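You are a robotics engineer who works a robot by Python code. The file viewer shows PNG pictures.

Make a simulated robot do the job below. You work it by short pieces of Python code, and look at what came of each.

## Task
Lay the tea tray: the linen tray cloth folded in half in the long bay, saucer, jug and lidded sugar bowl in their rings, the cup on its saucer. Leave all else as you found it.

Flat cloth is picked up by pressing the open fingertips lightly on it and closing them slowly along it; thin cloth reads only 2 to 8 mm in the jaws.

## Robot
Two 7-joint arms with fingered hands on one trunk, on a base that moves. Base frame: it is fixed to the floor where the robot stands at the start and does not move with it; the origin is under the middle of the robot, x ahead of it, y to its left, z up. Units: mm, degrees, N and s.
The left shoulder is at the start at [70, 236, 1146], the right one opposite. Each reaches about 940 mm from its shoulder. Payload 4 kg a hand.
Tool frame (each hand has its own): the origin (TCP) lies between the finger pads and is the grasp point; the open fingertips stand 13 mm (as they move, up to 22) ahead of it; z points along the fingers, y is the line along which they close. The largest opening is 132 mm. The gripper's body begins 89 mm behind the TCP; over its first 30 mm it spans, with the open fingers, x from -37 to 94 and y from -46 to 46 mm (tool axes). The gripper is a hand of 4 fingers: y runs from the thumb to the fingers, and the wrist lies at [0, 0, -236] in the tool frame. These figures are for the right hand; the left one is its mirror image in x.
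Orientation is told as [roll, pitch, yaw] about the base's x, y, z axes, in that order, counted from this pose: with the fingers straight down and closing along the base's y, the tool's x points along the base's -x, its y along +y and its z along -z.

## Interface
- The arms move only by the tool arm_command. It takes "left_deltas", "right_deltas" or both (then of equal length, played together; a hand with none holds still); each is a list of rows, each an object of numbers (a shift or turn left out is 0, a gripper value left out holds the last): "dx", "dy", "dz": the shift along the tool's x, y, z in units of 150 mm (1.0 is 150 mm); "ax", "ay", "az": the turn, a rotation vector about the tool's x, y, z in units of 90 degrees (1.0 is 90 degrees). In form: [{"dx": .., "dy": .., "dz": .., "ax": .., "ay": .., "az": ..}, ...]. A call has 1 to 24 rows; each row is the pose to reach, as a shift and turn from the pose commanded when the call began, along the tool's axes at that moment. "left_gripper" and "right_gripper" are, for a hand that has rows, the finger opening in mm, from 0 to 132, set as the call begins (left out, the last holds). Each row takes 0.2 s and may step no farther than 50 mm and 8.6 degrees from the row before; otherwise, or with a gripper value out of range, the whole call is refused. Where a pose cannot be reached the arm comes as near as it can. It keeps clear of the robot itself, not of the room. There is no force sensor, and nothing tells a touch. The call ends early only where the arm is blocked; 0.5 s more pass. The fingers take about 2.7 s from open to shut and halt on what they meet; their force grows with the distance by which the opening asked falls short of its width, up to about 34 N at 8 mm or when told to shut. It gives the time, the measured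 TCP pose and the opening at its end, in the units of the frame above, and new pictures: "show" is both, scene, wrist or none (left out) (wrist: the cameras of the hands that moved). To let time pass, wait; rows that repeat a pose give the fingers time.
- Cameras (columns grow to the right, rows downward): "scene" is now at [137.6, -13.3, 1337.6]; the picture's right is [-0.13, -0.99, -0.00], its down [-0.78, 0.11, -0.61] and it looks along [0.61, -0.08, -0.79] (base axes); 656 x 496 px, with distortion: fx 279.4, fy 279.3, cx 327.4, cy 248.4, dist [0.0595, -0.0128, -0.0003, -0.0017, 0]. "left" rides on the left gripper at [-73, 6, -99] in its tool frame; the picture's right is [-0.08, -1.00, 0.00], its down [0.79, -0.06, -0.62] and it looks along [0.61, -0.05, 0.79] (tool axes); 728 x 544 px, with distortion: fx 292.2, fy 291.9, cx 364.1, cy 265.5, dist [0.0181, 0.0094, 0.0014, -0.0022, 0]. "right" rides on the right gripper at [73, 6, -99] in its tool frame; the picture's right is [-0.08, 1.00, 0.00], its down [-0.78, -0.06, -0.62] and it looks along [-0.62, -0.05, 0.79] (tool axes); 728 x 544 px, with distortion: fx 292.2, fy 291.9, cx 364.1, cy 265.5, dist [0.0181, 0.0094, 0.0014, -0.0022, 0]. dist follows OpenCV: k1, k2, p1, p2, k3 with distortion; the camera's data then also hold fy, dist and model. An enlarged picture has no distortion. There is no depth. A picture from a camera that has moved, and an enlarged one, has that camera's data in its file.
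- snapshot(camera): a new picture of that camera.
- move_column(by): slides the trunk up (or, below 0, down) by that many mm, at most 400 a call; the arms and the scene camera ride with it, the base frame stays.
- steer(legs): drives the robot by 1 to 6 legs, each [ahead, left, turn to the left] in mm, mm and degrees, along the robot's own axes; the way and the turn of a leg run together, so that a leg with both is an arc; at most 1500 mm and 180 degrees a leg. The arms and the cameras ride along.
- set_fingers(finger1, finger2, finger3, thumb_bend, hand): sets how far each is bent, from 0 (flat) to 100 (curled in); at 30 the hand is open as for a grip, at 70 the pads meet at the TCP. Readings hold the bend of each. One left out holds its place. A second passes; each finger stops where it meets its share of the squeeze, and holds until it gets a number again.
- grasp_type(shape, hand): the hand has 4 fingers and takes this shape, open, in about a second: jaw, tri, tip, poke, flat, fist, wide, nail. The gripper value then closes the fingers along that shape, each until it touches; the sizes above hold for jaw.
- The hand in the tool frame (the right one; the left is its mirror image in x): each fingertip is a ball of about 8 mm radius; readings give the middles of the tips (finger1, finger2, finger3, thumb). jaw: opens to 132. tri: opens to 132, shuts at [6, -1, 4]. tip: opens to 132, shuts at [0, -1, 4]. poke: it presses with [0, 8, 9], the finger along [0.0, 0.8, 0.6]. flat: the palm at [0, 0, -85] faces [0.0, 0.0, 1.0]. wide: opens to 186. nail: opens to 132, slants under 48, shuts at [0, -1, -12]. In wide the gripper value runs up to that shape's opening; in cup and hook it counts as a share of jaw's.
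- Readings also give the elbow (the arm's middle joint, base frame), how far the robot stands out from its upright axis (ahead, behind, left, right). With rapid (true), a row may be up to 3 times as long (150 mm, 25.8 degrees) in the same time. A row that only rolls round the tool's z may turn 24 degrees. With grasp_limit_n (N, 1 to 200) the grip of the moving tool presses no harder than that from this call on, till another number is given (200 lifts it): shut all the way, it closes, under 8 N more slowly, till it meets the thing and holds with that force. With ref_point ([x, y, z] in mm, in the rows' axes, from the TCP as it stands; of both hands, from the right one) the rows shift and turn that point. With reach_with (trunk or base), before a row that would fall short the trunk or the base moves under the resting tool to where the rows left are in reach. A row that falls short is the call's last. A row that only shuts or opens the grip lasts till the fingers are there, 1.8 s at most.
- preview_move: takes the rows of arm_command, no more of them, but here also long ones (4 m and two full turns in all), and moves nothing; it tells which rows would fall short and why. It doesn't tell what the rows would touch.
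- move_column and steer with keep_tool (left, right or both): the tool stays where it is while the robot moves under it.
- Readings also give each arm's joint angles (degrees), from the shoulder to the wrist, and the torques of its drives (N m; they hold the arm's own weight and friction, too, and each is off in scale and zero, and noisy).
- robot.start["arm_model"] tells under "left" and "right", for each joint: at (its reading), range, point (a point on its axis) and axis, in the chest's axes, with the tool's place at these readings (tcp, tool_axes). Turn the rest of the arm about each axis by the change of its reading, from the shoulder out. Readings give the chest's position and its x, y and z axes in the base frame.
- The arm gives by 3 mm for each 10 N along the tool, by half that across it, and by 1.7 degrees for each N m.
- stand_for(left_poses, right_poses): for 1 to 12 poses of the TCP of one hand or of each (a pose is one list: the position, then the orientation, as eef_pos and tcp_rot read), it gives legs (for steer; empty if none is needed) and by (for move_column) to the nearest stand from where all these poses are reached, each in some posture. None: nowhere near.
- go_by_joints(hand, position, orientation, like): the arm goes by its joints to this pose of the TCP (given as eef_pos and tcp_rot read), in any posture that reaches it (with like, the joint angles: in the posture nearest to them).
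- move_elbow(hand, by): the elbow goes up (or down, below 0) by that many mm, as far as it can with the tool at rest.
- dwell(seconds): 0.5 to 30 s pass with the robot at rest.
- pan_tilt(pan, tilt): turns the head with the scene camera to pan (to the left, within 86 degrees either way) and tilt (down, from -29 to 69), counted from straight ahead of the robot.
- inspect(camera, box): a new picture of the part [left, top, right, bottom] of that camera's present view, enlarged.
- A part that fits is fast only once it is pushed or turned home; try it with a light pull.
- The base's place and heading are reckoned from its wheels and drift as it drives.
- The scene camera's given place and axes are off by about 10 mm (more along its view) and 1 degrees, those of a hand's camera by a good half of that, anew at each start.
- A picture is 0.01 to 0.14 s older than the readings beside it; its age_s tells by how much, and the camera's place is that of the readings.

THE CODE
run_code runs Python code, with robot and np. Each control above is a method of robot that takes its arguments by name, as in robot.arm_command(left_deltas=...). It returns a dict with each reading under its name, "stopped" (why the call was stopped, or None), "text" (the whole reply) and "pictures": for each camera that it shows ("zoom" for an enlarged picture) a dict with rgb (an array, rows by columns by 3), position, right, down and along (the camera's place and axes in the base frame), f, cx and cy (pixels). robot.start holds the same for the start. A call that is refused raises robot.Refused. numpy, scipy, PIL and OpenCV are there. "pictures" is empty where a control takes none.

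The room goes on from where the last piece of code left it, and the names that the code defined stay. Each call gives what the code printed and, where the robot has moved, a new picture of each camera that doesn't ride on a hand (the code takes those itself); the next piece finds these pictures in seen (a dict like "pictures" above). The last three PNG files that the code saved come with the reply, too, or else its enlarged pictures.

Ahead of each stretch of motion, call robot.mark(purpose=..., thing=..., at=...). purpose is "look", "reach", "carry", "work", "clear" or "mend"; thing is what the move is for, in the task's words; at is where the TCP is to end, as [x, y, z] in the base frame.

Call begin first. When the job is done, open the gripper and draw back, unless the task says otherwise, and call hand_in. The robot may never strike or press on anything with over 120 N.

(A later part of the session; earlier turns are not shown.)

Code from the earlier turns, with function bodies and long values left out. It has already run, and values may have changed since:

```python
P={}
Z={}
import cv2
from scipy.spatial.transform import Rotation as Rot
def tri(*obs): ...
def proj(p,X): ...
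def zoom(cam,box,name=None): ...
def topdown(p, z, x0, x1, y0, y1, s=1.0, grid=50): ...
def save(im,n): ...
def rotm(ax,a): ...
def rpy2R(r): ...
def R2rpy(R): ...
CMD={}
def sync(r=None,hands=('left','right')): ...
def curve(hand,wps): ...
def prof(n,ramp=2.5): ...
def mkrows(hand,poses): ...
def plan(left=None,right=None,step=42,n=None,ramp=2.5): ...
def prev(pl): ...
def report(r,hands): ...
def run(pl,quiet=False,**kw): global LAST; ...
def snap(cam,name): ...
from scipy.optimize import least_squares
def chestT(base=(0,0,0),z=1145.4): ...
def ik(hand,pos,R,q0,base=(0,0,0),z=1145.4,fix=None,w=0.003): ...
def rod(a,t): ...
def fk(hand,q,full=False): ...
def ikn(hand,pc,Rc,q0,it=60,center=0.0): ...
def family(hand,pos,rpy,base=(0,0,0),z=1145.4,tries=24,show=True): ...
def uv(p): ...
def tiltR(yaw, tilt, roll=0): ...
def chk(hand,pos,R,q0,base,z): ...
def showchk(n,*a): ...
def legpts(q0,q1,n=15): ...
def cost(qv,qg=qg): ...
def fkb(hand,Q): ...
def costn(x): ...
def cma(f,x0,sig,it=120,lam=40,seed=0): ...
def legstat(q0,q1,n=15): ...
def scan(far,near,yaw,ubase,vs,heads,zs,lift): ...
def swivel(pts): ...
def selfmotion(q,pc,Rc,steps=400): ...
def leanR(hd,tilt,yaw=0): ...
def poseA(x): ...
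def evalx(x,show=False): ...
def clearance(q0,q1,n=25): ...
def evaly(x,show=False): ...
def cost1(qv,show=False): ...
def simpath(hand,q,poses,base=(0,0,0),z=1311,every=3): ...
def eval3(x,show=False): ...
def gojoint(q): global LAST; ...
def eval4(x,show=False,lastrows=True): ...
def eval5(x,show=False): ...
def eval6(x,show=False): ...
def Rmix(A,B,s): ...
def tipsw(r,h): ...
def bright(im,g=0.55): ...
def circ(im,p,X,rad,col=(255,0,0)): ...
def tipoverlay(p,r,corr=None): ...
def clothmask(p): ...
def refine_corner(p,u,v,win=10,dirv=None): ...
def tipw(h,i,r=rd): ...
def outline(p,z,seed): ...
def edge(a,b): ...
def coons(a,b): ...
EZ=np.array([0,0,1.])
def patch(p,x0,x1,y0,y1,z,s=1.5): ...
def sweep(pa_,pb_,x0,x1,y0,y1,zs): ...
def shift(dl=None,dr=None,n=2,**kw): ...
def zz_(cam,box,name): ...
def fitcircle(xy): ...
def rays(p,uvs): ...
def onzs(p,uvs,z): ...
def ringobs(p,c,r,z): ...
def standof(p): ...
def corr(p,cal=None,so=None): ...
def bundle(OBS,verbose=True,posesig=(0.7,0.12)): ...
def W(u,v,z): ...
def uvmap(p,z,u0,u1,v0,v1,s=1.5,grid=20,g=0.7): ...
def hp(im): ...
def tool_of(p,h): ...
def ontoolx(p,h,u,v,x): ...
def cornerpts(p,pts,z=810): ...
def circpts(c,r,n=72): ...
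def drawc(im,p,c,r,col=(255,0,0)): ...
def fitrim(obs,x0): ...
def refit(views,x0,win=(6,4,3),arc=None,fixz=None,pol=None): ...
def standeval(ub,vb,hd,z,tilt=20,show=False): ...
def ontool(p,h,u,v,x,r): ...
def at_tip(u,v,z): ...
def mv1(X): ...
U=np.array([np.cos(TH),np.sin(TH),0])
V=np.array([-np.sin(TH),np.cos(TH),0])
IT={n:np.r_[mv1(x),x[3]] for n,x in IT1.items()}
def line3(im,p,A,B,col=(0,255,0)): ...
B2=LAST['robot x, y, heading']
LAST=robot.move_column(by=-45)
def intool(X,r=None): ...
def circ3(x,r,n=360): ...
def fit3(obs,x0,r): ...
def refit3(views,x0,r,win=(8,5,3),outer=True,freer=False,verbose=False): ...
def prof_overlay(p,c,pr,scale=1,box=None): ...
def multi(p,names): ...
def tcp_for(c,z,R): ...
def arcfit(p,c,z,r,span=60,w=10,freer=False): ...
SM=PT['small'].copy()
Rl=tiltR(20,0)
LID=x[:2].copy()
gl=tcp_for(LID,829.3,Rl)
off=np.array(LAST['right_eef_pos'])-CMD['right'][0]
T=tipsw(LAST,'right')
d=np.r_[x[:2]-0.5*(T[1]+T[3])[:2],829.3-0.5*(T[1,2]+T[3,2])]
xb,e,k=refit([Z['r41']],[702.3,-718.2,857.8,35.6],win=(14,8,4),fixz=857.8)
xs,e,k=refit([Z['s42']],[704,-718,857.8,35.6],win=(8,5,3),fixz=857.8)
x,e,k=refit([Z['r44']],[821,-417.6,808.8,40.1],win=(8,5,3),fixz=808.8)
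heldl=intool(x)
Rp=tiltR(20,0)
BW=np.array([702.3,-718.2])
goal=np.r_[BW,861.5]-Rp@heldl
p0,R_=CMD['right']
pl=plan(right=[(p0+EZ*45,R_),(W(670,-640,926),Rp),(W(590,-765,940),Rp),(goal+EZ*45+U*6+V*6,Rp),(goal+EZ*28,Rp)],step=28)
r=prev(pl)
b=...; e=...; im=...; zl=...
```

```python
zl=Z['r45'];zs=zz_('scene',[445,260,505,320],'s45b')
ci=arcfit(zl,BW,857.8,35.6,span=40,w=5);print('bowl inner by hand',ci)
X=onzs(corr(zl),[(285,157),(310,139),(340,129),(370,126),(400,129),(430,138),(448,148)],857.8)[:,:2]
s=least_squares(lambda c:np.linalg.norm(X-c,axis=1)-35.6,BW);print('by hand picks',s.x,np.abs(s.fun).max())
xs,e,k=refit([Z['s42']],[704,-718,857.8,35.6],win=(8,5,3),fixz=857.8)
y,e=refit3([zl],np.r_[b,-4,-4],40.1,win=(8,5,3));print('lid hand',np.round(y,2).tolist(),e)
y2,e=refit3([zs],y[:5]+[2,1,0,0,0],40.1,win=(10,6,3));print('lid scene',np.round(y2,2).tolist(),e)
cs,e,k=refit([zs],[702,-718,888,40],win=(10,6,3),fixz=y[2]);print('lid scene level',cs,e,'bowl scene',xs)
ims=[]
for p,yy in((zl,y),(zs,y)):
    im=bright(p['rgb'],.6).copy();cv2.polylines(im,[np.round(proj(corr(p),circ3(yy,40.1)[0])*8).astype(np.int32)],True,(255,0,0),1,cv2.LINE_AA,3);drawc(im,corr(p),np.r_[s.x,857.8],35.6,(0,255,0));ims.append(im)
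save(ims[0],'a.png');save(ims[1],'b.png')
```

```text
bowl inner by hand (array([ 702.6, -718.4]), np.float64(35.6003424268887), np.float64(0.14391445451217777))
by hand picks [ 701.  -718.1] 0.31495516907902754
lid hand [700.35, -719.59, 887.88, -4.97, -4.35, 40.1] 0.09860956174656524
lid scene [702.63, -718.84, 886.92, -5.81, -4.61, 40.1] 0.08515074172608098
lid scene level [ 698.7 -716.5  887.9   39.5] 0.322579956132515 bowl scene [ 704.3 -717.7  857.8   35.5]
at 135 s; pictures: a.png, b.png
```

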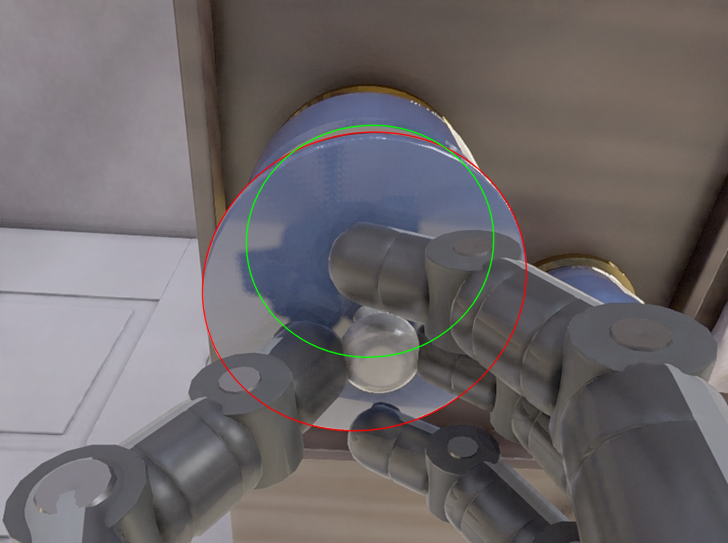

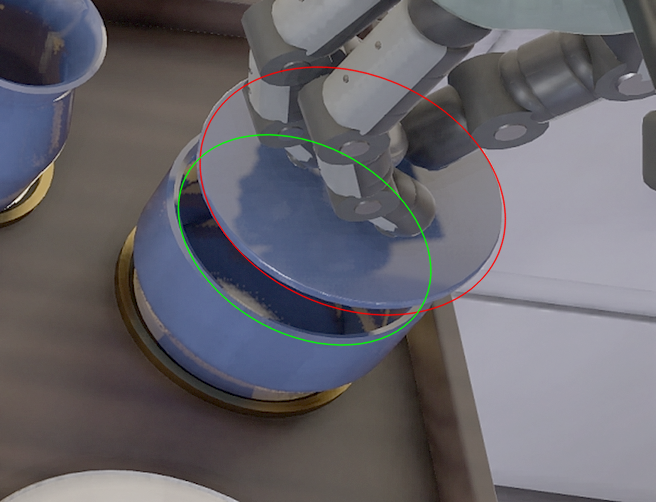

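```python
p0,R_=CMD['right'];tcpm=np.array(LAST['right_eef_pos']);cl_=np.array([700.35,-719.6,887.7]);arm=tcpm-cl_
rv=np.radians([5.2,4.4,0]);d=np.array([1.6,1.2,0])
def lidpose(a,dz):
    Rq=Rot.from_rotvec(rv*a).as_matrix();return (p0-arm+Rq@arm+d*a-EZ*dz,Rq@R_)
run({'right':[lidpose(a,dz) for a,dz in((.35,2),(.75,6),(1,11),(1,15),(1,16.5))]})
snap('right','right46');zl=zz_('right',[240,70,500,340],'r46');zs=zz_('scene',[445,260,505,320],'s46')
c1=cl_+d-EZ*16.5
y,e=refit3([zl],np.r_[c1,0,0],40.1,win=(12,7,3));print('lid hand',np.round(y,2).tolist(),e)
y2,e=refit3([zs],y[:5]+[2,1,0,0,0],40.1,win=(10,6,3));print('lid scene',np.round(y2,2).tolist(),e)
save(bright(zl['rgb'],.6),'a.png');save(bright(zs['rgb'],.6),'b.png')
```

```text
right pos [ 704.7 -720.3  896.6] err [-2.1 -0.4 -0.3] rot [6.6, 2.1, 20.3] open 6.2 bend [73.0, 64.0, 73.0, 67.0]
   tips [[23.2, 1.9, 3.0], [-0.1, 17.8, 6.1], [-23.1, 1.9, 2.4], [0.9, -12.5, 3.4]] 
   q [106.5, 75.9, -120.6, 109.3, -72.1, 5.2, 41.0] tq [12.39, -3.84, 8.25, -0.42, 0.36, 0.26, 0.09] elbow [564.1, -970.4, 1286.2]
   t 136.2 chest [132.5, -559.5, 1268.8] base [131.1, -558.8, 28.9] stopped None
lid hand [703.33, -718.12, 871.66, -0.4, 0.71, 40.1] 0.10982122785505062
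lid scene [702.79, -716.9, 872.46, -0.69, 0.22, 40.1] 0.07905274763922583
at 136 s; pictures: scene, a.png, b.png
```

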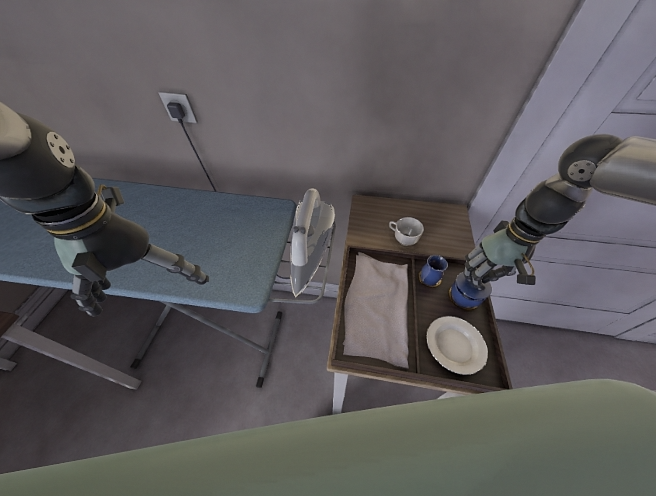

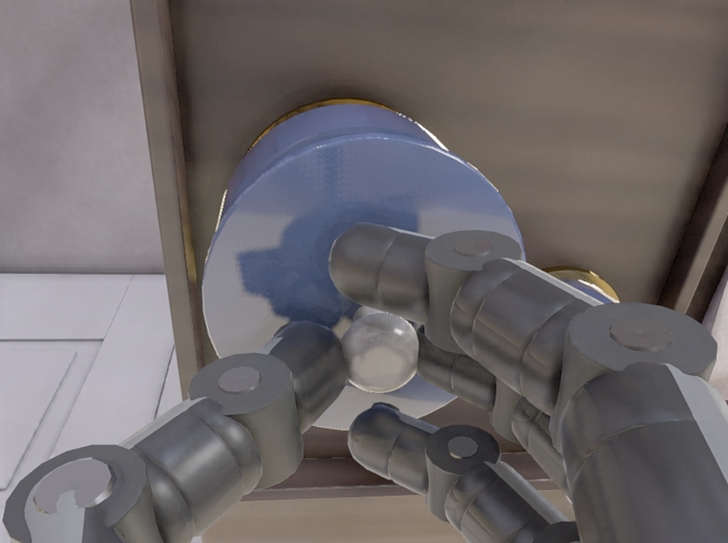

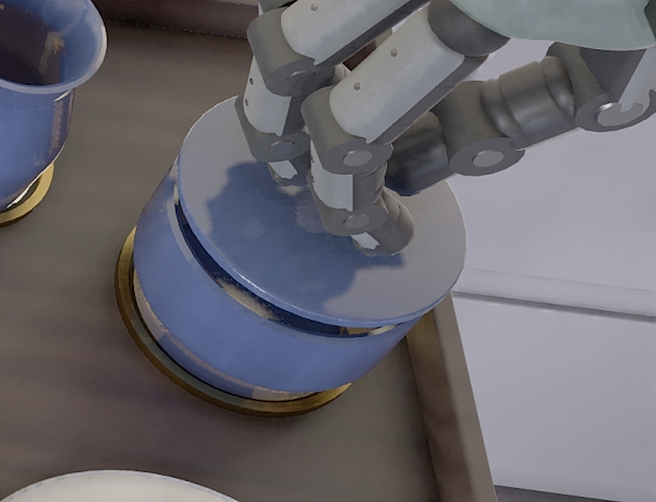

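```python
p0,R_=CMD['right']
run({'right':[(p0-EZ*dz,R_) for dz in(3,6.5,9.3,10.8)]})
snap('right','right47');zl=zz_('right',[240,70,500,340],'r47');zs=zz_('scene',[445,260,505,320],'s47')
y,e=refit3([zl],[703,-718,861,0,0],40.1,win=(12,7,3));print('lid hand',np.round(y,2).tolist(),e)
y2,e=refit3([zs],y[:5]+[1,1,0,0,0],40.1,win=(10,6,3));print('lid scene',np.round(y2,2).tolist(),e)
save(bright(zl['rgb'],.6),'a.png');save(bright(zs['rgb'],.6),'b.png')
```

```text
right pos [ 706.2 -720.   886.1] err [-0.6 -0.1  0. ] rot [6.6, 2.1, 20.3] open 6.2 bend [73.0, 64.0, 73.0, 67.0]
   tips [[23.2, 1.9, 3.0], [-0.1, 17.8, 6.1], [-23.1, 1.9, 2.4], [0.9, -12.5, 3.4]] 
   q [105.0, 75.5, -121.0, 108.6, -70.4, 4.6, 40.6] tq [12.84, -3.48, 8.5, -0.51, 0.34, 0.34, 0.1] elbow [562.9, -967.1, 1283.2]
   t 137.5 chest [132.4, -559.5, 1268.8] base [131.0, -558.8, 28.9] stopped None
lid hand [703.91, -718.22, 861.33, 0.22, 1.65, 40.1] 0.10476135861536007
lid scene [704.96, -717.83, 859.98, 0.04, -0.68, 40.1] 0.10580773903833099
at 137 s; pictures: scene, a.png, b.png
```

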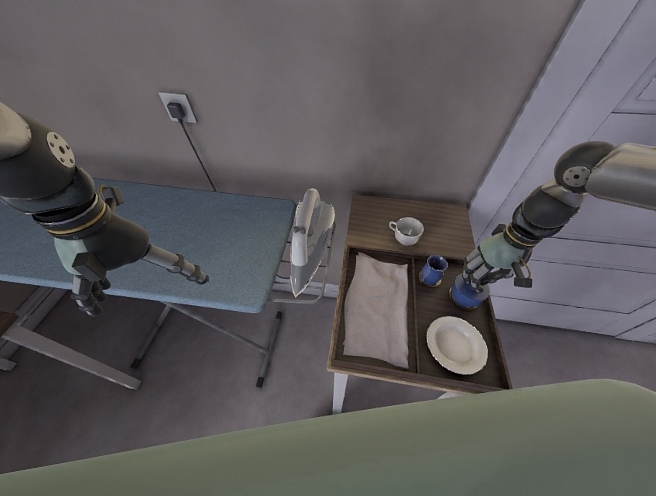

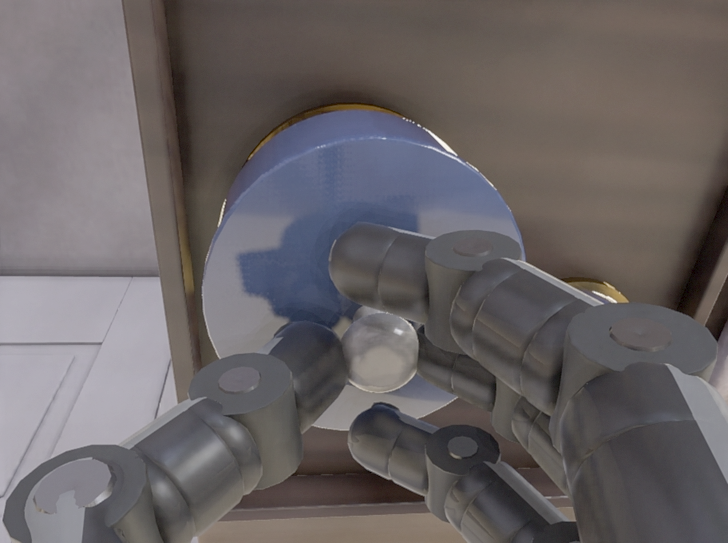

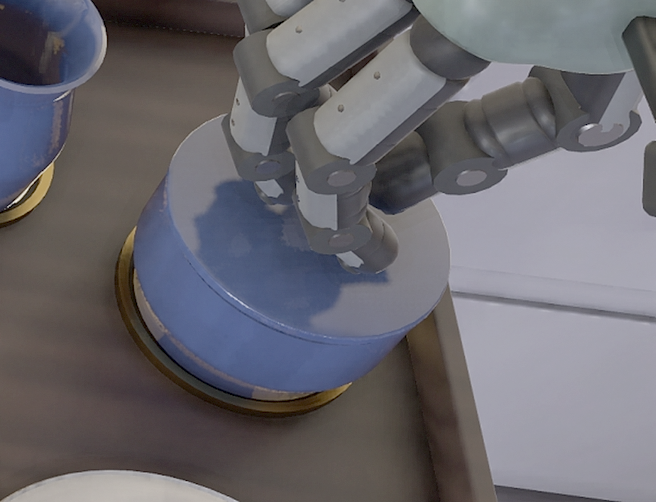

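```python
X,e=tri((corr(Z['s28_items']),325,292),(corr(Z['r18_items']),497,262));print('handle',uv(X),X[2],e,'dir',np.degrees(np.arctan2(*(uv(X)-uv(IT['cup']))[::-1])))
CUP=IT['cup'][:2]-2*U[:2]-0.5*V[:2];Rcup=tiltR(92,0);gc=tcp_for(CUP,841,Rcup)
p0,R_=CMD['right']
first=[(p0,R_),(p0,R_),(p0+EZ*3,R_),(p0+EZ*14,R_),(p0+EZ*32,R_)]
keep=CMD['right'];CMD['right']=first[-1]
rest=plan(right=[(W(570,-820,945),tiltR(36,0)),(W(670,-735,940),tiltR(76,0)),(gc+EZ*58,Rcup)],step=42,ramp=1.5)['right'];CMD['right']=keep
pl={'right':first+rest};print(len(pl['right']),[(round(uv(p)[0]),round(uv(p)[1]),round(p[2])) for p,R in pl['right']])
simpath('right',np.array(LAST['right_joint angles']),pl['right'],B2,1268,every=4)
robot.mark(purpose='reach',thing='cup',at=[float(a) for a in gc])
r=prev(pl)
if 'short' not in r['text']:
    run(pl,right_gripper=104)
    for c in ['right','scene']: snap(c,c+'48')
    zc=zz_('right',[240,50,520,330],'r48');z=zz_('scene',[405,240,505,340],'s48')
    x,e,k=refit([zc],[CUP[0],CUP[1],861,39],win=(12,7,3),fixz=861);print('cup',x,e)
    im=bright(zc['rgb'],.8).copy();drawc(im,corr(zc),x[:3],x[3]);save(im,'a.png');save(bright(z['rgb'],.7),'b.png')
```

```text
handle [ 729.6 -653.4] 847.5451686450301 [1.1, 1.1] dir 73.26484826472765
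17 [(533, -857, 886), (533, -857, 886), (533, -857, 889), (533, -857, 900), (533, -857, 918), (540, -850, 925), (553, -836, 938), (568, -822, 945), (584, -807, 945), (601, -792, 945), (618, -777, 944), (634, -763, 943), (651, -749, 942), (668, -737, 940), (685, -725, 932), (701, -715, 914), (710, -710, 904)]
    0 [ 707. -720.  886.] e 0 [ 104.   75. -121.  108.  -71.    5.   40.] m 13 [ 565. -962. 1282.]
    4 [ 707. -720.  918.] e 0 [ 108.   76. -119.  109.  -76.    7.   41.] m 8 [ 560. -967. 1289.]
    8 [ 746. -660.  945.] e 0 [ 115.   61. -126.  105.  -73.    8.   29.] m 11 [ 606. -896. 1334.]
    12 [ 799. -589.  942.] e 0 [ 111.   45. -127.   88.  -68.   15.    2.] m 16 [ 637. -808. 1345.]
    16 [ 848. -538.  904.] e 0 [ 102.   33. -127.   68.  -65.   21.  -27.] m 19 [ 652. -727. 1314.]
every row is in reach
right fingertips at the last pose, as now bent (base frame): [[845.0, -562.0, 901.0], [828.0, -539.0, 898.0], [843.0, -516.0, 901.0], [859.0, -538.0, 901.0]]
right pos [ 844.8 -536.3  904.4] err [-3.   1.6  0.7] rot [0.2, -0.1, 92.2] open 104.6 bend [39.0, 38.0, 39.0, 39.0]
   tips [[22.3, 58.6, 5.6], [-0.4, 60.0, 5.2], [-23.2, 60.5, 6.5], [0.3, -61.1, 3.7]] 
   q [102.9, 32.7, -127.4, 69.4, -64.6, 20.6, -25.7] tq [23.98, -1.17, 6.54, -3.12, 0.22, 0.14, 0.15] elbow [649.3, -736.0, 1316.9]
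   t 143.6 chest [134.3, -559.4, 1266.4] base [131.1, -558.8, 28.9] stopped None
cup [ 846.5 -536.1  861.    39.4] 0.1534163528740042
at 144 s; pictures: scene, a.png, b.png
```

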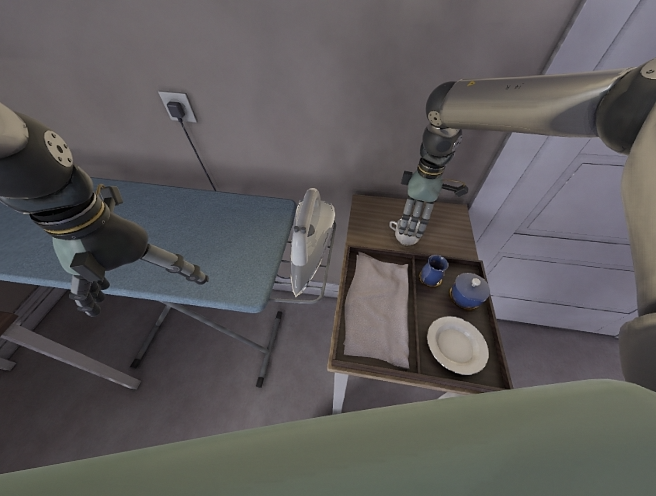

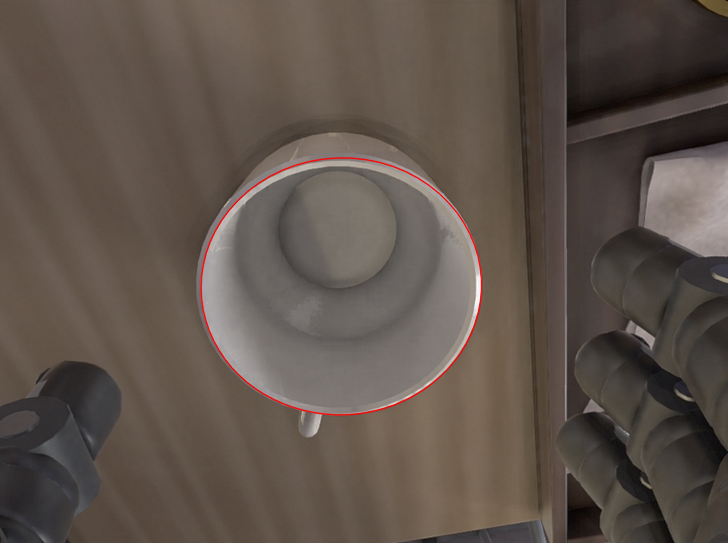

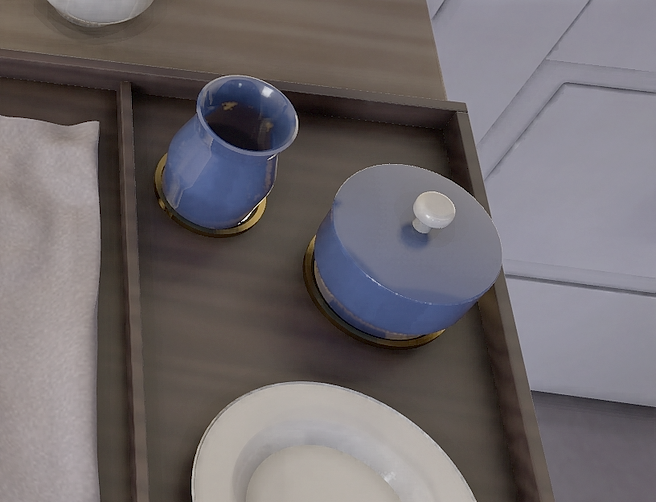

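```python
CUP=np.array([847.2,-536.5]);gc=tcp_for(CUP,842,Rcup)
off=np.array(LAST['right_eef_pos'])-CMD['right'][0]
pl=plan(right=[(gc-off+EZ*25,Rcup),(gc-off,Rcup)],step=22);run(pl);snap('right','right49')
x,e,k=refit([P['right49']],[CUP[0],CUP[1],861,40.3],win=(5,3,2),fixz=861);print('cup',x,e)
T=tipsw(LAST,'right');d=np.r_[x[:2]-0.5*(T[1]+T[3])[:2],0];print('off centre',d,T[:,2])
if np.linalg.norm(d)<4.5:
    run({'right':[(CMD['right'][0]+d*0.7,Rcup)]*9},right_gripper=0,grasp_limit_n=12)
    snap('right','right50')
    x,e,k=refit([P['right50']],x,win=(6,4,2),fixz=861);print('cup',x,e)
im=bright(P.get('right50',P['right49'])['rgb'],.8).copy();drawc(im,corr(P.get('right50',P['right49'])),x[:3],x[3]);save(im,'a.png')
```

```text
right pos [ 848.9 -537.2  844.7] err [-0.6  0.9 -1.3] rot [0.2, -0.1, 92.1] open 104.6 bend [39.0, 38.0, 39.0, 39.0]
   tips [[22.3, 58.6, 5.6], [-0.4, 60.0, 5.2], [-23.2, 60.5, 6.5], [0.3, -61.1, 3.7]] 
   q [94.4, 31.2, -125.0, 63.2, -61.3, 17.6, -27.9] tq [24.13, 0.06, 6.26, -2.56, 0.22, 0.1, 0.19] elbow [653.6, -724.5, 1276.6]
   t 144.8 chest [135.3, -560.0, 1270.0] base [131.1, -558.8, 28.9] stopped None
cup [ 848.1 -538.6  861.    39.4] 0.207243804031785
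off centre [-1.4 -1.4  0. ] [839.3 839.7 838.5 840.8]
right pos [ 847.9 -538.5  846.3] err [-0.6  0.6  0.3] rot [0.2, -0.1, 92.1] open 70.1 bend [54.0, 47.0, 51.0, 47.0]
   tips [[22.9, 34.6, 5.8], [0.2, 44.1, 4.7], [-22.9, 39.6, 4.8], [-0.2, -49.0, 3.0]] 
   q [94.5, 31.6, -124.9, 64.0, -61.3, 17.2, -27.7] tq [23.87, -0.53, 6.09, -3.1, 0.24, 0.17, 0.12] elbow [656.4, -725.4, 1279.0]
   t 147.2 chest [135.2, -560.0, 1270.0] base [131.0, -558.8, 28.9] stopped None
cup [ 850.3 -537.5  861.    39.3] 0.1800143111313076
at 147 s; pictures: scene, a.png
```

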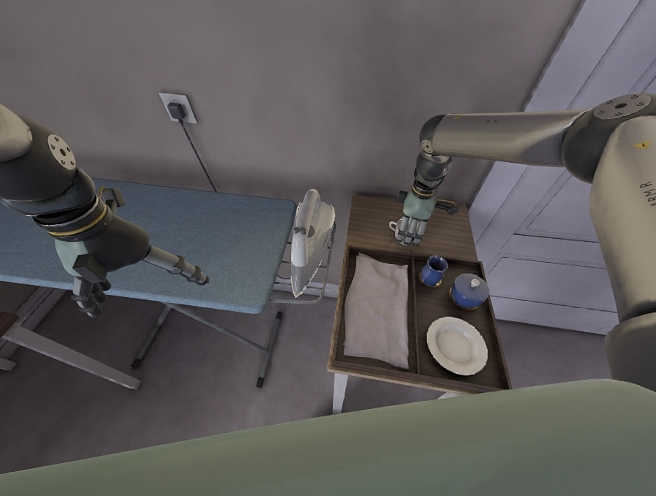

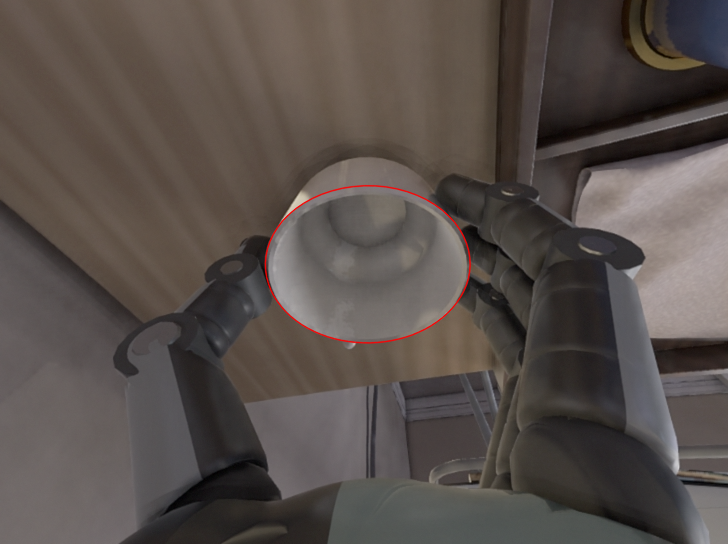

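```python
heldc=intool(np.r_[x[:2],799]);print(heldc)
SA=np.array([562,-707.]);Rp=tiltR(84,0)
goal=np.r_[SA,812.3]-Rp@heldc
robot.mark(purpose='carry',thing='cup',at=[float(a) for a in goal])
p0,R_=CMD['right']
pl=plan(right=[(p0+EZ*42+V*4,R_),(W(640,-678,905),tiltR(91,0)),(W(520,-682,905),tiltR(88,0)),(W(430,-765,900),tiltR(85,0)),(goal+EZ*28,Rp)],step=28)
for p,R in pl['right']:
    b=p+R@heldc;print(np.round(uv(b)),round(b[2]),'gap jug',round(np.linalg.norm(b[:2]-SM[:2])-68),'bowl',round(np.linalg.norm(b[:2]-BW)-81))
r=prev(pl)
if 'short' not in r['text']:
    run(pl)
    for c in ['right','scene']: snap(c,c+'51')
    zc=zz_('right',[210,50,530,360],'r51');z=zz_('scene',[405,270,525,390],'s51')
    b=np.array(LAST['right_eef_pos'])+rpy2R(LAST['right_tcp_rot'])@heldc
    y,e=refit3([zc],np.r_[b+EZ*62,0,0],39.4,win=(10,6,3));print('expected',b,'cup rim',np.round(y,2).tolist(),e)
    sa=arcfit(zc,SA,823.3,66.9,span=75,w=12);print('saucer',sa)
    im=bright(zc['rgb'],.8).copy();drawc(im,corr(zc),b+EZ*62,39.4);drawc(im,corr(zc),np.r_[sa[0],823.3],66.9,(0,255,0));save(im,'a.png');save(bright(z['rgb'],.7),'b.png')
```

```text
[-0.8 -2.6 47.3]
[ 713. -710.] 807 gap jug 82 bowl 153
[ 713. -709.] 826 gap jug 83 bowl 154
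[ 705. -702.] 848 gap jug 79 bowl 152
[ 682. -691.] 854 gap jug 65 bowl 143
[ 657. -682.] 857 gap jug 52 bowl 134
[ 631. -676.] 858 gap jug 42 bowl 125
[ 604. -673.] 858 gap jug 33 bowl 115
[ 577. -674.] 858 gap jug 29 bowl 106
[ 551. -676.] 858 gap jug 29 bowl 98
[ 524. -681.] 858 gap jug 35 bowl 92
[ 501. -693.] 857 gap jug 40 bowl 82
[ 481. -711.] 857 gap jug 44 bowl 70
[ 462. -731.] 855 gap jug 52 bowl 59
[ 445. -751.] 854 gap jug 64 bowl 52
[ 427. -771.] 852 gap jug 80 bowl 50
[ 411. -791.] 847 gap jug 98 bowl 53
[ 399. -806.] 842 gap jug 112 bowl 57
[ 394. -813.] 840 gap jug 118 bowl 60
every row is in reach
right fingertips at the last pose, as now bent (base frame): [[520.0, -728.0, 882.0], [513.0, -704.0, 882.0], [520.0, -681.0, 882.0], [606.0, -713.0, 884.0]]
right pos [ 558.5 -708.5  885.6] err [-0.9 -1.  -2. ] rot [-0.2, 0.2, 84.2] open 65.8 bend [54.0, 49.0, 52.0, 49.0]
   tips [[22.5, 34.3, 5.0], [-0.7, 42.9, 4.5], [-23.6, 38.2, 5.5], [0.0, -45.6, 3.1]] 
   q [103.1, 78.1, -122.2, 140.7, -75.5, -13.3, 4.8] tq [9.48, -3.45, 6.27, 1.11, 0.05, 0.18, 0.15] elbow [554.0, -980.6, 1275.6]
   t 151.2 chest [132.8, -561.7, 1270.6] base [131.0, -558.8, 28.9] stopped None
expected [ 561.3 -708.1  838.3] cup rim [559.63, -705.47, 901.96, 0.32, -1.0, 39.4] 0.13967632647514988
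saucer (array([ 562.6, -703.7]), np.float64(66.8973703349533), np.float64(0.15770741354896245))
at 151 s; pictures: scene, a.png, b.png
```

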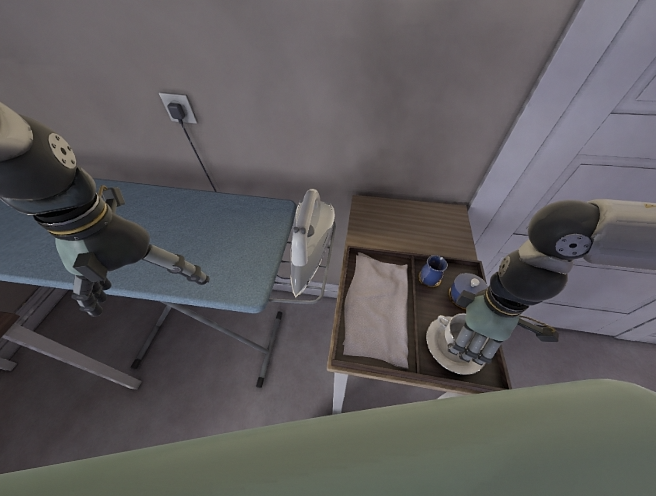

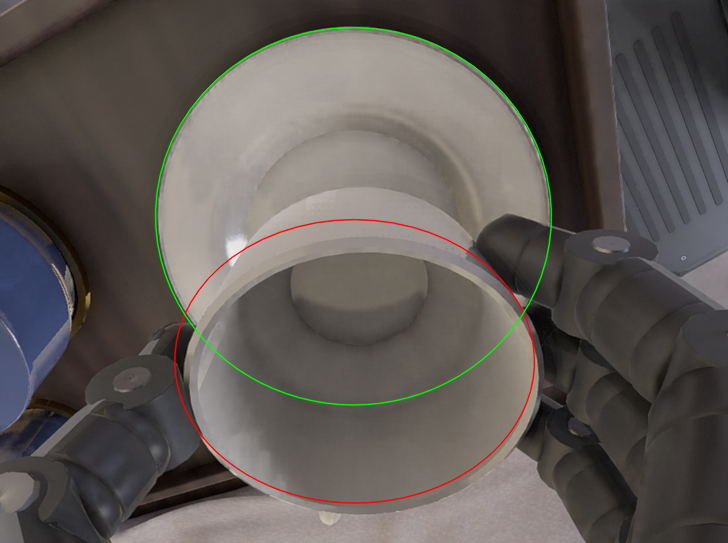

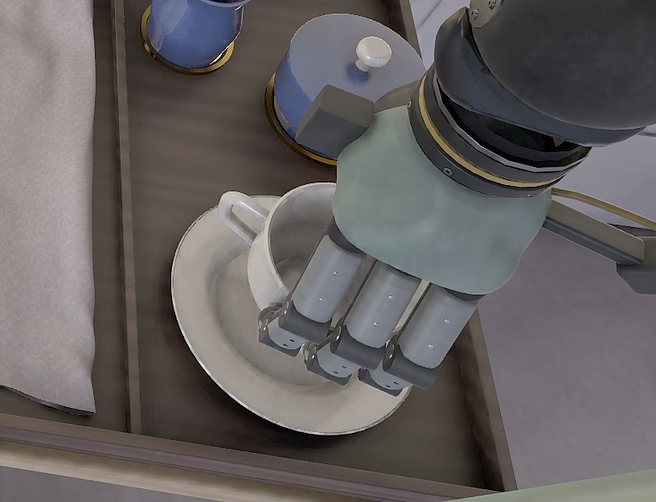

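```python
d=np.r_[sa[0]-y[:2],0]*0.9;p0,R_=CMD['right'];dz=27.3
run({'right':[(p0+d*a-EZ*dz*s,R_) for a,s in((.6,.2),(1,.5),(1,.75),(1,.92),(1,1.0))]})
for c in ['right','scene']: snap(c,c+'52')
zc=zz_('right',[210,50,530,360],'r52');z=zz_('scene',[405,270,525,390],'s52')
y2,e=refit3([zc],np.r_[y[:3]+d-EZ*dz,0,0],39.4,win=(10,6,3));print('cup rim',np.round(y2,2).tolist(),e)
sa2=arcfit(zc,sa[0],823.3,66.9,span=75,w=12);print('saucer',sa2)
save(bright(zc['rgb'],.8),'a.png');save(bright(z['rgb'],.7),'b.png')
```

```text
right pos [ 562.  -707.6  860.6] err [-0.  -1.6  0.3] rot [-0.1, 0.3, 84.2] open 65.8 bend [54.0, 49.0, 52.0, 49.0]
   tips [[22.5, 34.3, 5.0], [-0.7, 42.9, 4.5], [-23.6, 38.2, 5.5], [0.0, -45.6, 3.1]] 
   q [98.9, 76.5, -123.6, 137.4, -71.1, -16.8, 2.2] tq [9.51, -2.29, 6.38, 1.74, 0.25, 0.09, 0.18] elbow [559.6, -972.0, 1267.2]
   t 152.7 chest [132.9, -561.4, 1270.6] base [131.0, -558.8, 28.9] stopped None
cup rim [563.76, -704.85, 875.72, 0.88, -1.05, 39.4] 0.12406016562680129
saucer (array([ 562.9, -704.3]), np.float64(66.8977124332515), np.float64(0.1306499610373706))
at 153 s; pictures: scene, a.png, b.png
```

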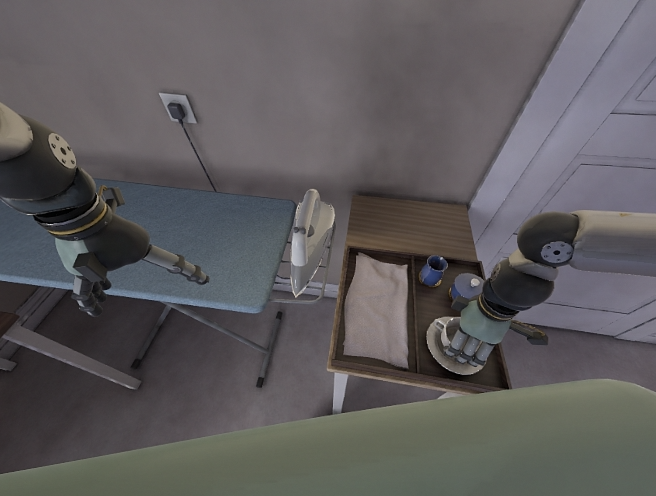

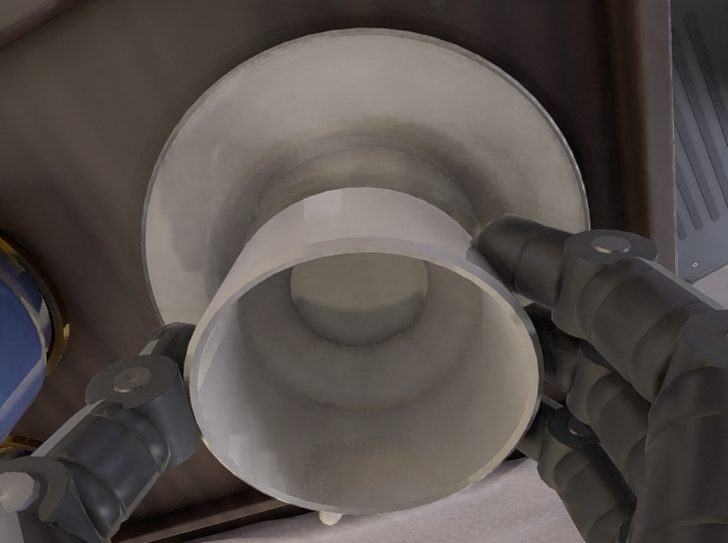

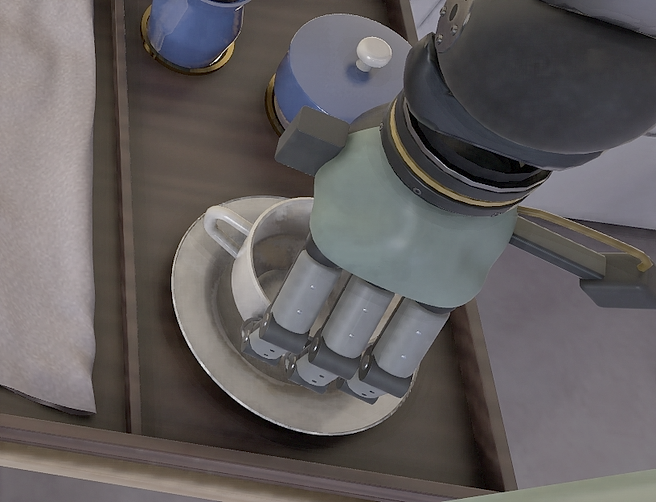

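```python
p0,R_=CMD['right']
run({'right':[(p0-EZ*1.8,R_)]},quiet=False)
p0,R_=CMD['right']
fin=W(470,-950,1040)
robot.mark(purpose='clear',thing='cup',at=[float(a) for a in fin])
first=[(p0,R_),(p0,R_),(p0,R_),(p0+EZ*4,R_),(p0+EZ*16,R_),(p0+EZ*34,R_),(p0+EZ*52+U*6-V*6,R_)]
keep=CMD['right'];CMD['right']=first[-1]
rest=plan(right=[(W(430,-860,955),R_),(fin,tiltR(84,0))],step=36,ramp=1.5)['right'];CMD['right']=keep
pl={'right':first+rest};print([(round(uv(p)[0]),round(uv(p)[1]),round(p[2])) for p,R in pl['right']])
simpath('right',np.array(LAST['right_joint angles']),pl['right'],B2,1270,every=2)
r=prev(pl)
if 'short' not in r['text']:
    run(pl,right_gripper=112)
    for c in ['right','scene']: snap(c,c+'53')
    z=zz_('scene',[325,235,520,400],'s53');save(bright(z['rgb'],.7),'b.png');save(bright(P['right53']['rgb'],.7),'a.png')
```

```text
right pos [ 561.1 -706.5  858.8] err [-0.9 -0.5  0.3] rot [-0.1, 0.3, 84.2] open 65.8 bend [54.0, 49.0, 52.0, 49.0]
   tips [[22.5, 34.3, 5.0], [-0.7, 42.9, 4.5], [-23.6, 38.2, 5.5], [0.0, -45.6, 3.1]] 
   q [98.6, 76.4, -123.7, 137.2, -70.9, -17.0, 2.1] tq [9.84, -1.62, 6.12, 1.31, 0.16, 0.1, 0.1] elbow [557.9, -972.8, 1266.6]
   t 153.1 chest [132.9, -561.3, 1270.6] base [131.0, -558.8, 28.9] stopped None
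[(395, -812, 858), (395, -812, 858), (395, -812, 858), (395, -812, 862), (395, -812, 874), (395, -812, 892), (401, -818, 910), (409, -828, 922), (423, -848, 943), (435, -870, 965), (447, -892, 986), (457, -914, 1007), (466, -937, 1029), (470, -950, 1040)]
    0 [ 562. -706.  858.] e 0 [  97.   77. -122.  137.  -71.  -17.    1.] m 7 [ 557. -971. 1267.]
    2 [ 562. -706.  858.] e 0 [  95.   78. -120.  137.  -71.  -17.    1.] m 7 [ 556. -972. 1265.]
    4 [ 562. -706.  874.] e 0 [  97.   79. -119.  138.  -74.  -15.    2.] m 6 [ 553. -976. 1269.]
    6 [ 569. -711.  910.] e 0 [ 105.   81. -118.  140.  -80.   -8.    3.] m 4 [ 543. -985. 1278.]
    8 [ 598. -736.  943.] e 14 [ 112.   86. -116.  137.  -84.   -2.   -5.] m 0 [  519. -1005.  1278.]
    9 [ 615. -754.  965.] e 47 [ 115.   89. -113.  135.  -84.    2.  -10.] m 0 [  507. -1015.  1275.]
    10 [ 630. -773.  986.] e 81 [ 115.   91. -107.  131.  -84.    5.  -15.] m 0 [  497. -1021.  1274.]
    11 [ 645. -792. 1007.] e 117 [113.  92. -99. 128. -84.   8. -20.] m 0 [  490. -1025.  1274.]
    12 [ 659. -813. 1029.] e 156 [111.  93. -90. 124. -84.  11. -26.] m 0 [  486. -1028.  1276.]
    13 [ 666. -825. 1040.] e 178 [107.  93. -82. 122. -84.  12. -29.] m 0 [  484. -1029.  1279.]
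right hand would fall short: row 10, 11, 12, 13, 14 (row 10: joint 3, 5 at its end (1 is at the shoulder); short by 23.0 mm and 0.0 degrees; another posture of the arm reaches the last pose; with reach_with the robot looks for a place from which the rows are in reach)
right fingertips at the last pose, as now bent (base frame): [[628.0, -845.0, 1034.0], [621.0, -821.0, 1034.0], [629.0, -799.0, 1034.0], [710.0, -830.0, 1036.0]]
at 153 s; pictures: scene
```

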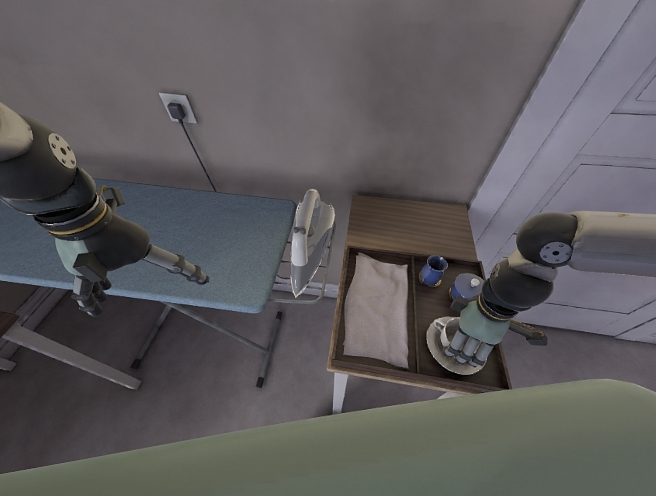

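```python
report(LAST,['right'])
print(CMD['right'])
p0,R0=CMD['right']
pl={'right':[(p0+np.array([0,0,dz]),R0) for dz in (0,0,0,0,4,16,34,48)]}
r=prev(pl); print(r['text'])
```

```text
right pos [ 561.1 -706.5  858.8] err [-0.9 -0.5  0.3] rot [-0.1, 0.3, 84.2] open 65.8 bend [54.0, 49.0, 52.0, 49.0]
   tips [[22.5, 34.3, 5.0], [-0.7, 42.9, 4.5], [-23.6, 38.2, 5.5], [0.0, -45.6, 3.1]] 
   q [98.6, 76.4, -123.7, 137.2, -70.9, -17.0, 2.1] tq [9.84, -1.62, 6.12, 1.31, 0.16, 0.1, 0.1] elbow [557.9, -972.8, 1266.6]
   t 153.1 chest [132.9, -561.3, 1270.6] base [131.0, -558.8, 28.9] stopped None
(array([ 562. , -706. ,  858.5]), array([[-0.1, -1. ,  0. ],
       [-1. ,  0.1,  0. ],
       [ 0. ,  0. , -1. ]]))
every row is in reach
right fingertips at the last pose, as now bent (base frame): [[524.0, -726.0, 901.0], [518.0, -702.0, 901.0], [525.0, -680.0, 901.0], [606.0, -712.0, 903.0]]
every row is in reach
right fingertips at the last pose, as now bent (base frame): [[524.0, -726.0, 901.0], [518.0, -702.0, 901.0], [525.0, -680.0, 901.0], [606.0, -712.0, 903.0]]
at 153 s; pictures: scene
```

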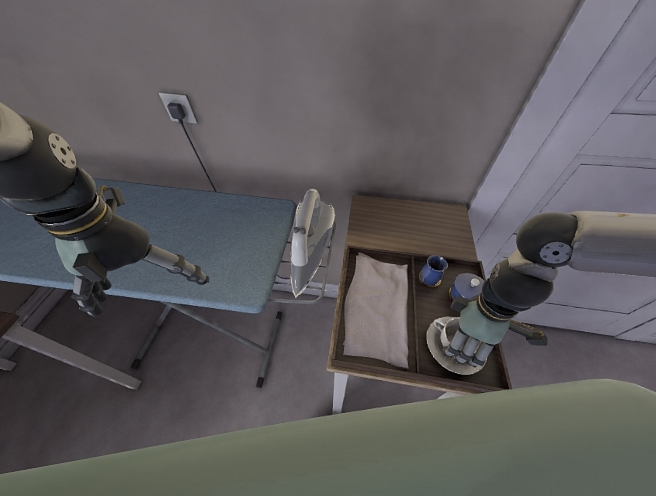

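```python
robot.mark(purpose='clear',thing='cup',at=[562,-706,906])
r=run(pl,right_gripper=108)
im=snap('right','r60')
zz_('scene',[325,235,520,400],'s53')
```

```text
right pos [ 559.  -706.8  905.3] err [-3.  -0.8 -1.2] rot [-0.2, 0.2, 84.2] open 107.5 bend [38.0, 37.0, 37.0, 38.0]
   tips [[23.6, 61.1, 5.5], [0.0, 63.7, 4.8], [-23.2, 61.8, 5.0], [-0.2, -63.9, 3.1]] 
   q [104.5, 78.9, -118.5, 142.3, -79.1, -9.7, 6.5] tq [9.43, -3.37, 6.15, 0.4, 0.05, 0.28, 0.15] elbow [549.4, -980.3, 1276.4]
   t 156.5 chest [132.5, -561.4, 1270.6] base [131.0, -558.8, 28.9] stopped None
at 157 s; pictures: scene, 359_zoom.png
```

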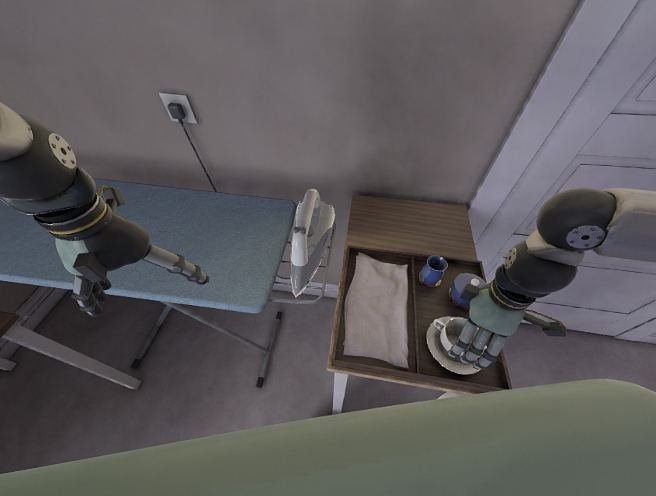

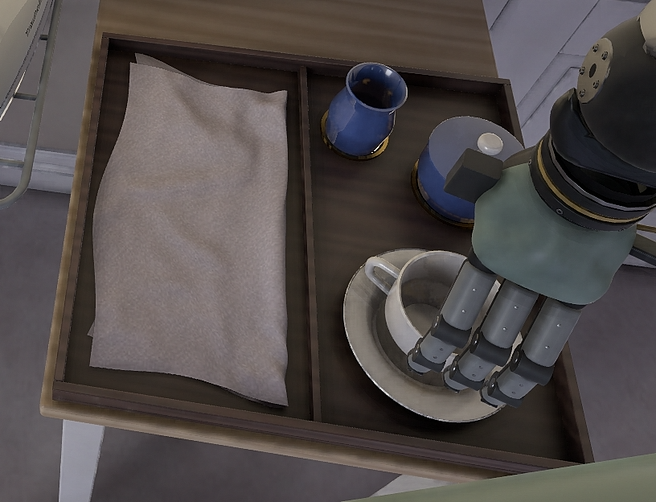

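```python
robot.mark(purpose='clear',thing='cup',at=[559,-707,1055])
r=robot.move_column(by=150); LAST=r; sync(r,['left','right'])
report(r,['left','right'])
snap('scene','s54'); snap('right','r61')
save(P['r61']['rgb'],'a.png')
zz_('scene',[325,255,510,400],'s54z')
save(Z['s54z']['rgb'],'b.png')
```

```text
left pos [ 357.  -165.5 1224.2] err [0. 0. 0.] rot [-0.2, -0.1, 33.2] open 131.6 bend [30.0, 30.0, 30.0, 30.0]
   tips [[-23.1, 74.6, 6.7], [-1.0, 74.4, 4.7], [24.0, 73.9, 4.6], [-0.2, -76.3, 4.5]] 
   q [138.8, 50.4, -123.1, 135.1, -73.6, 25.2, -96.1] tq [12.31, -5.24, 6.75, -3.17, -0.03, -0.03, -0.09] elbow [106.2, -18.2, 1588.9]
right pos [ 560.8 -707.  1055.1] err [0. 0. 0.] rot [0.0, 0.0, 84.1] open 107.5 bend [38.0, 37.0, 37.0, 38.0]
   tips [[23.6, 61.1, 5.5], [0.0, 63.7, 4.8], [-23.2, 61.8, 5.0], [-0.2, -63.9, 3.1]] 
   q [108.1, 78.9, -122.2, 142.3, -78.3, -9.4, 6.2] tq [9.41, -3.31, 6.15, 0.68, 0.06, 0.28, 0.18] elbow [548.2, -983.5, 1430.8]
   t 158.9 chest [134.6, -560.5, 1418.3] base [131.1, -558.8, 28.9] stopped None
at 159 s; pictures: scene, a.png, b.png
```

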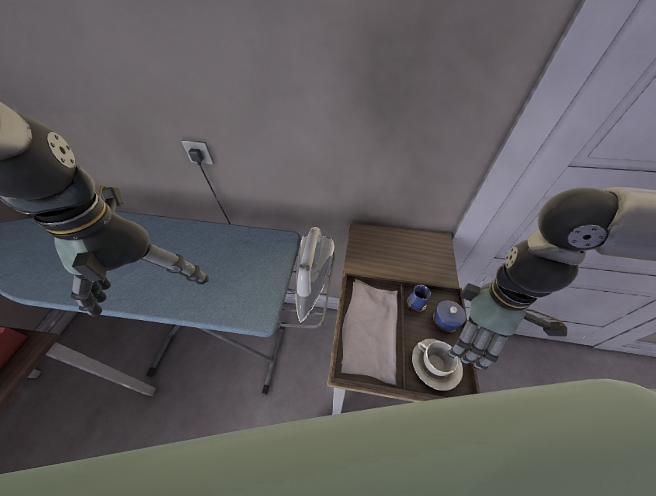

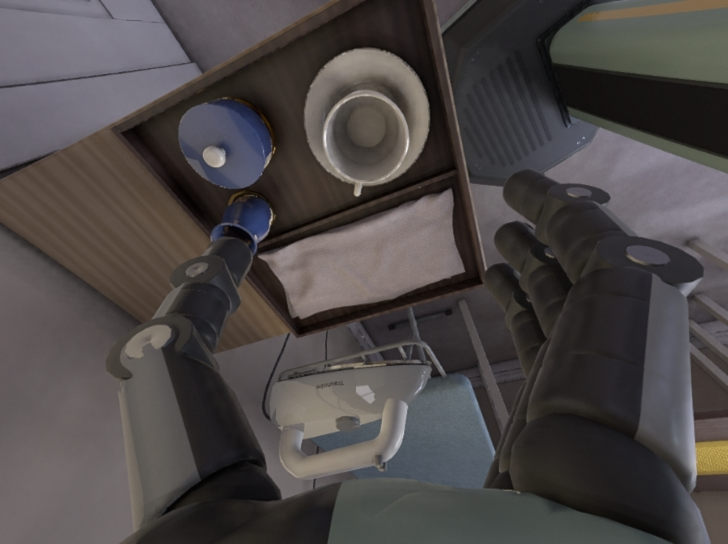

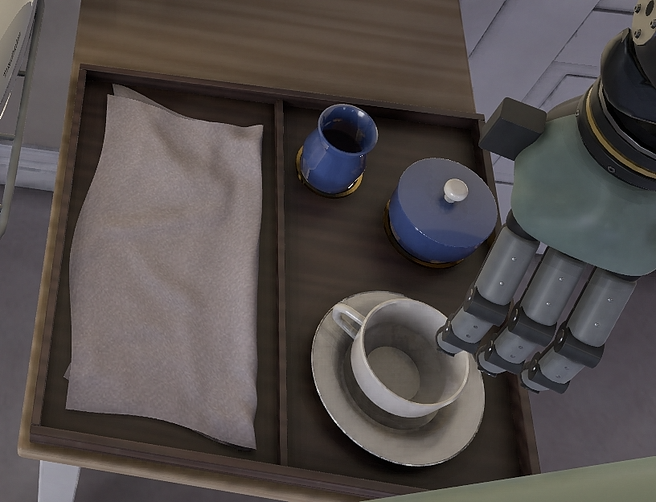

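```python
zz_('right',[160,30,450,250],'r62z')
save(bright(Z['r62z']['rgb'],1.4),'a.png')
zz_('scene',[398,275,478,340],'s55z')
save(bright(Z['s55z']['rgb'],1.4),'b.png')
```

```text
at 159 s; pictures: a.png, b.png
```

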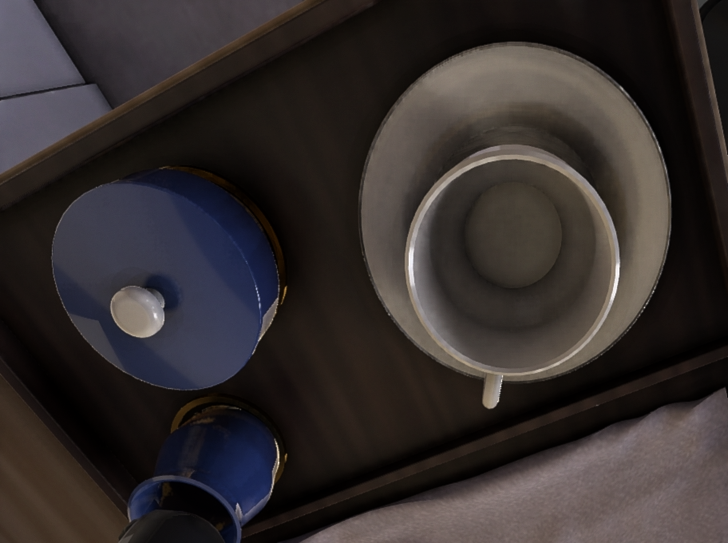

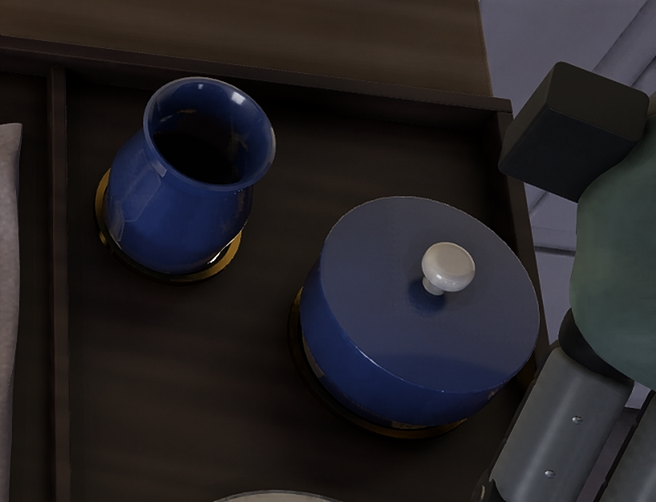

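Request:
hand_in()

```text
Handed in.
```

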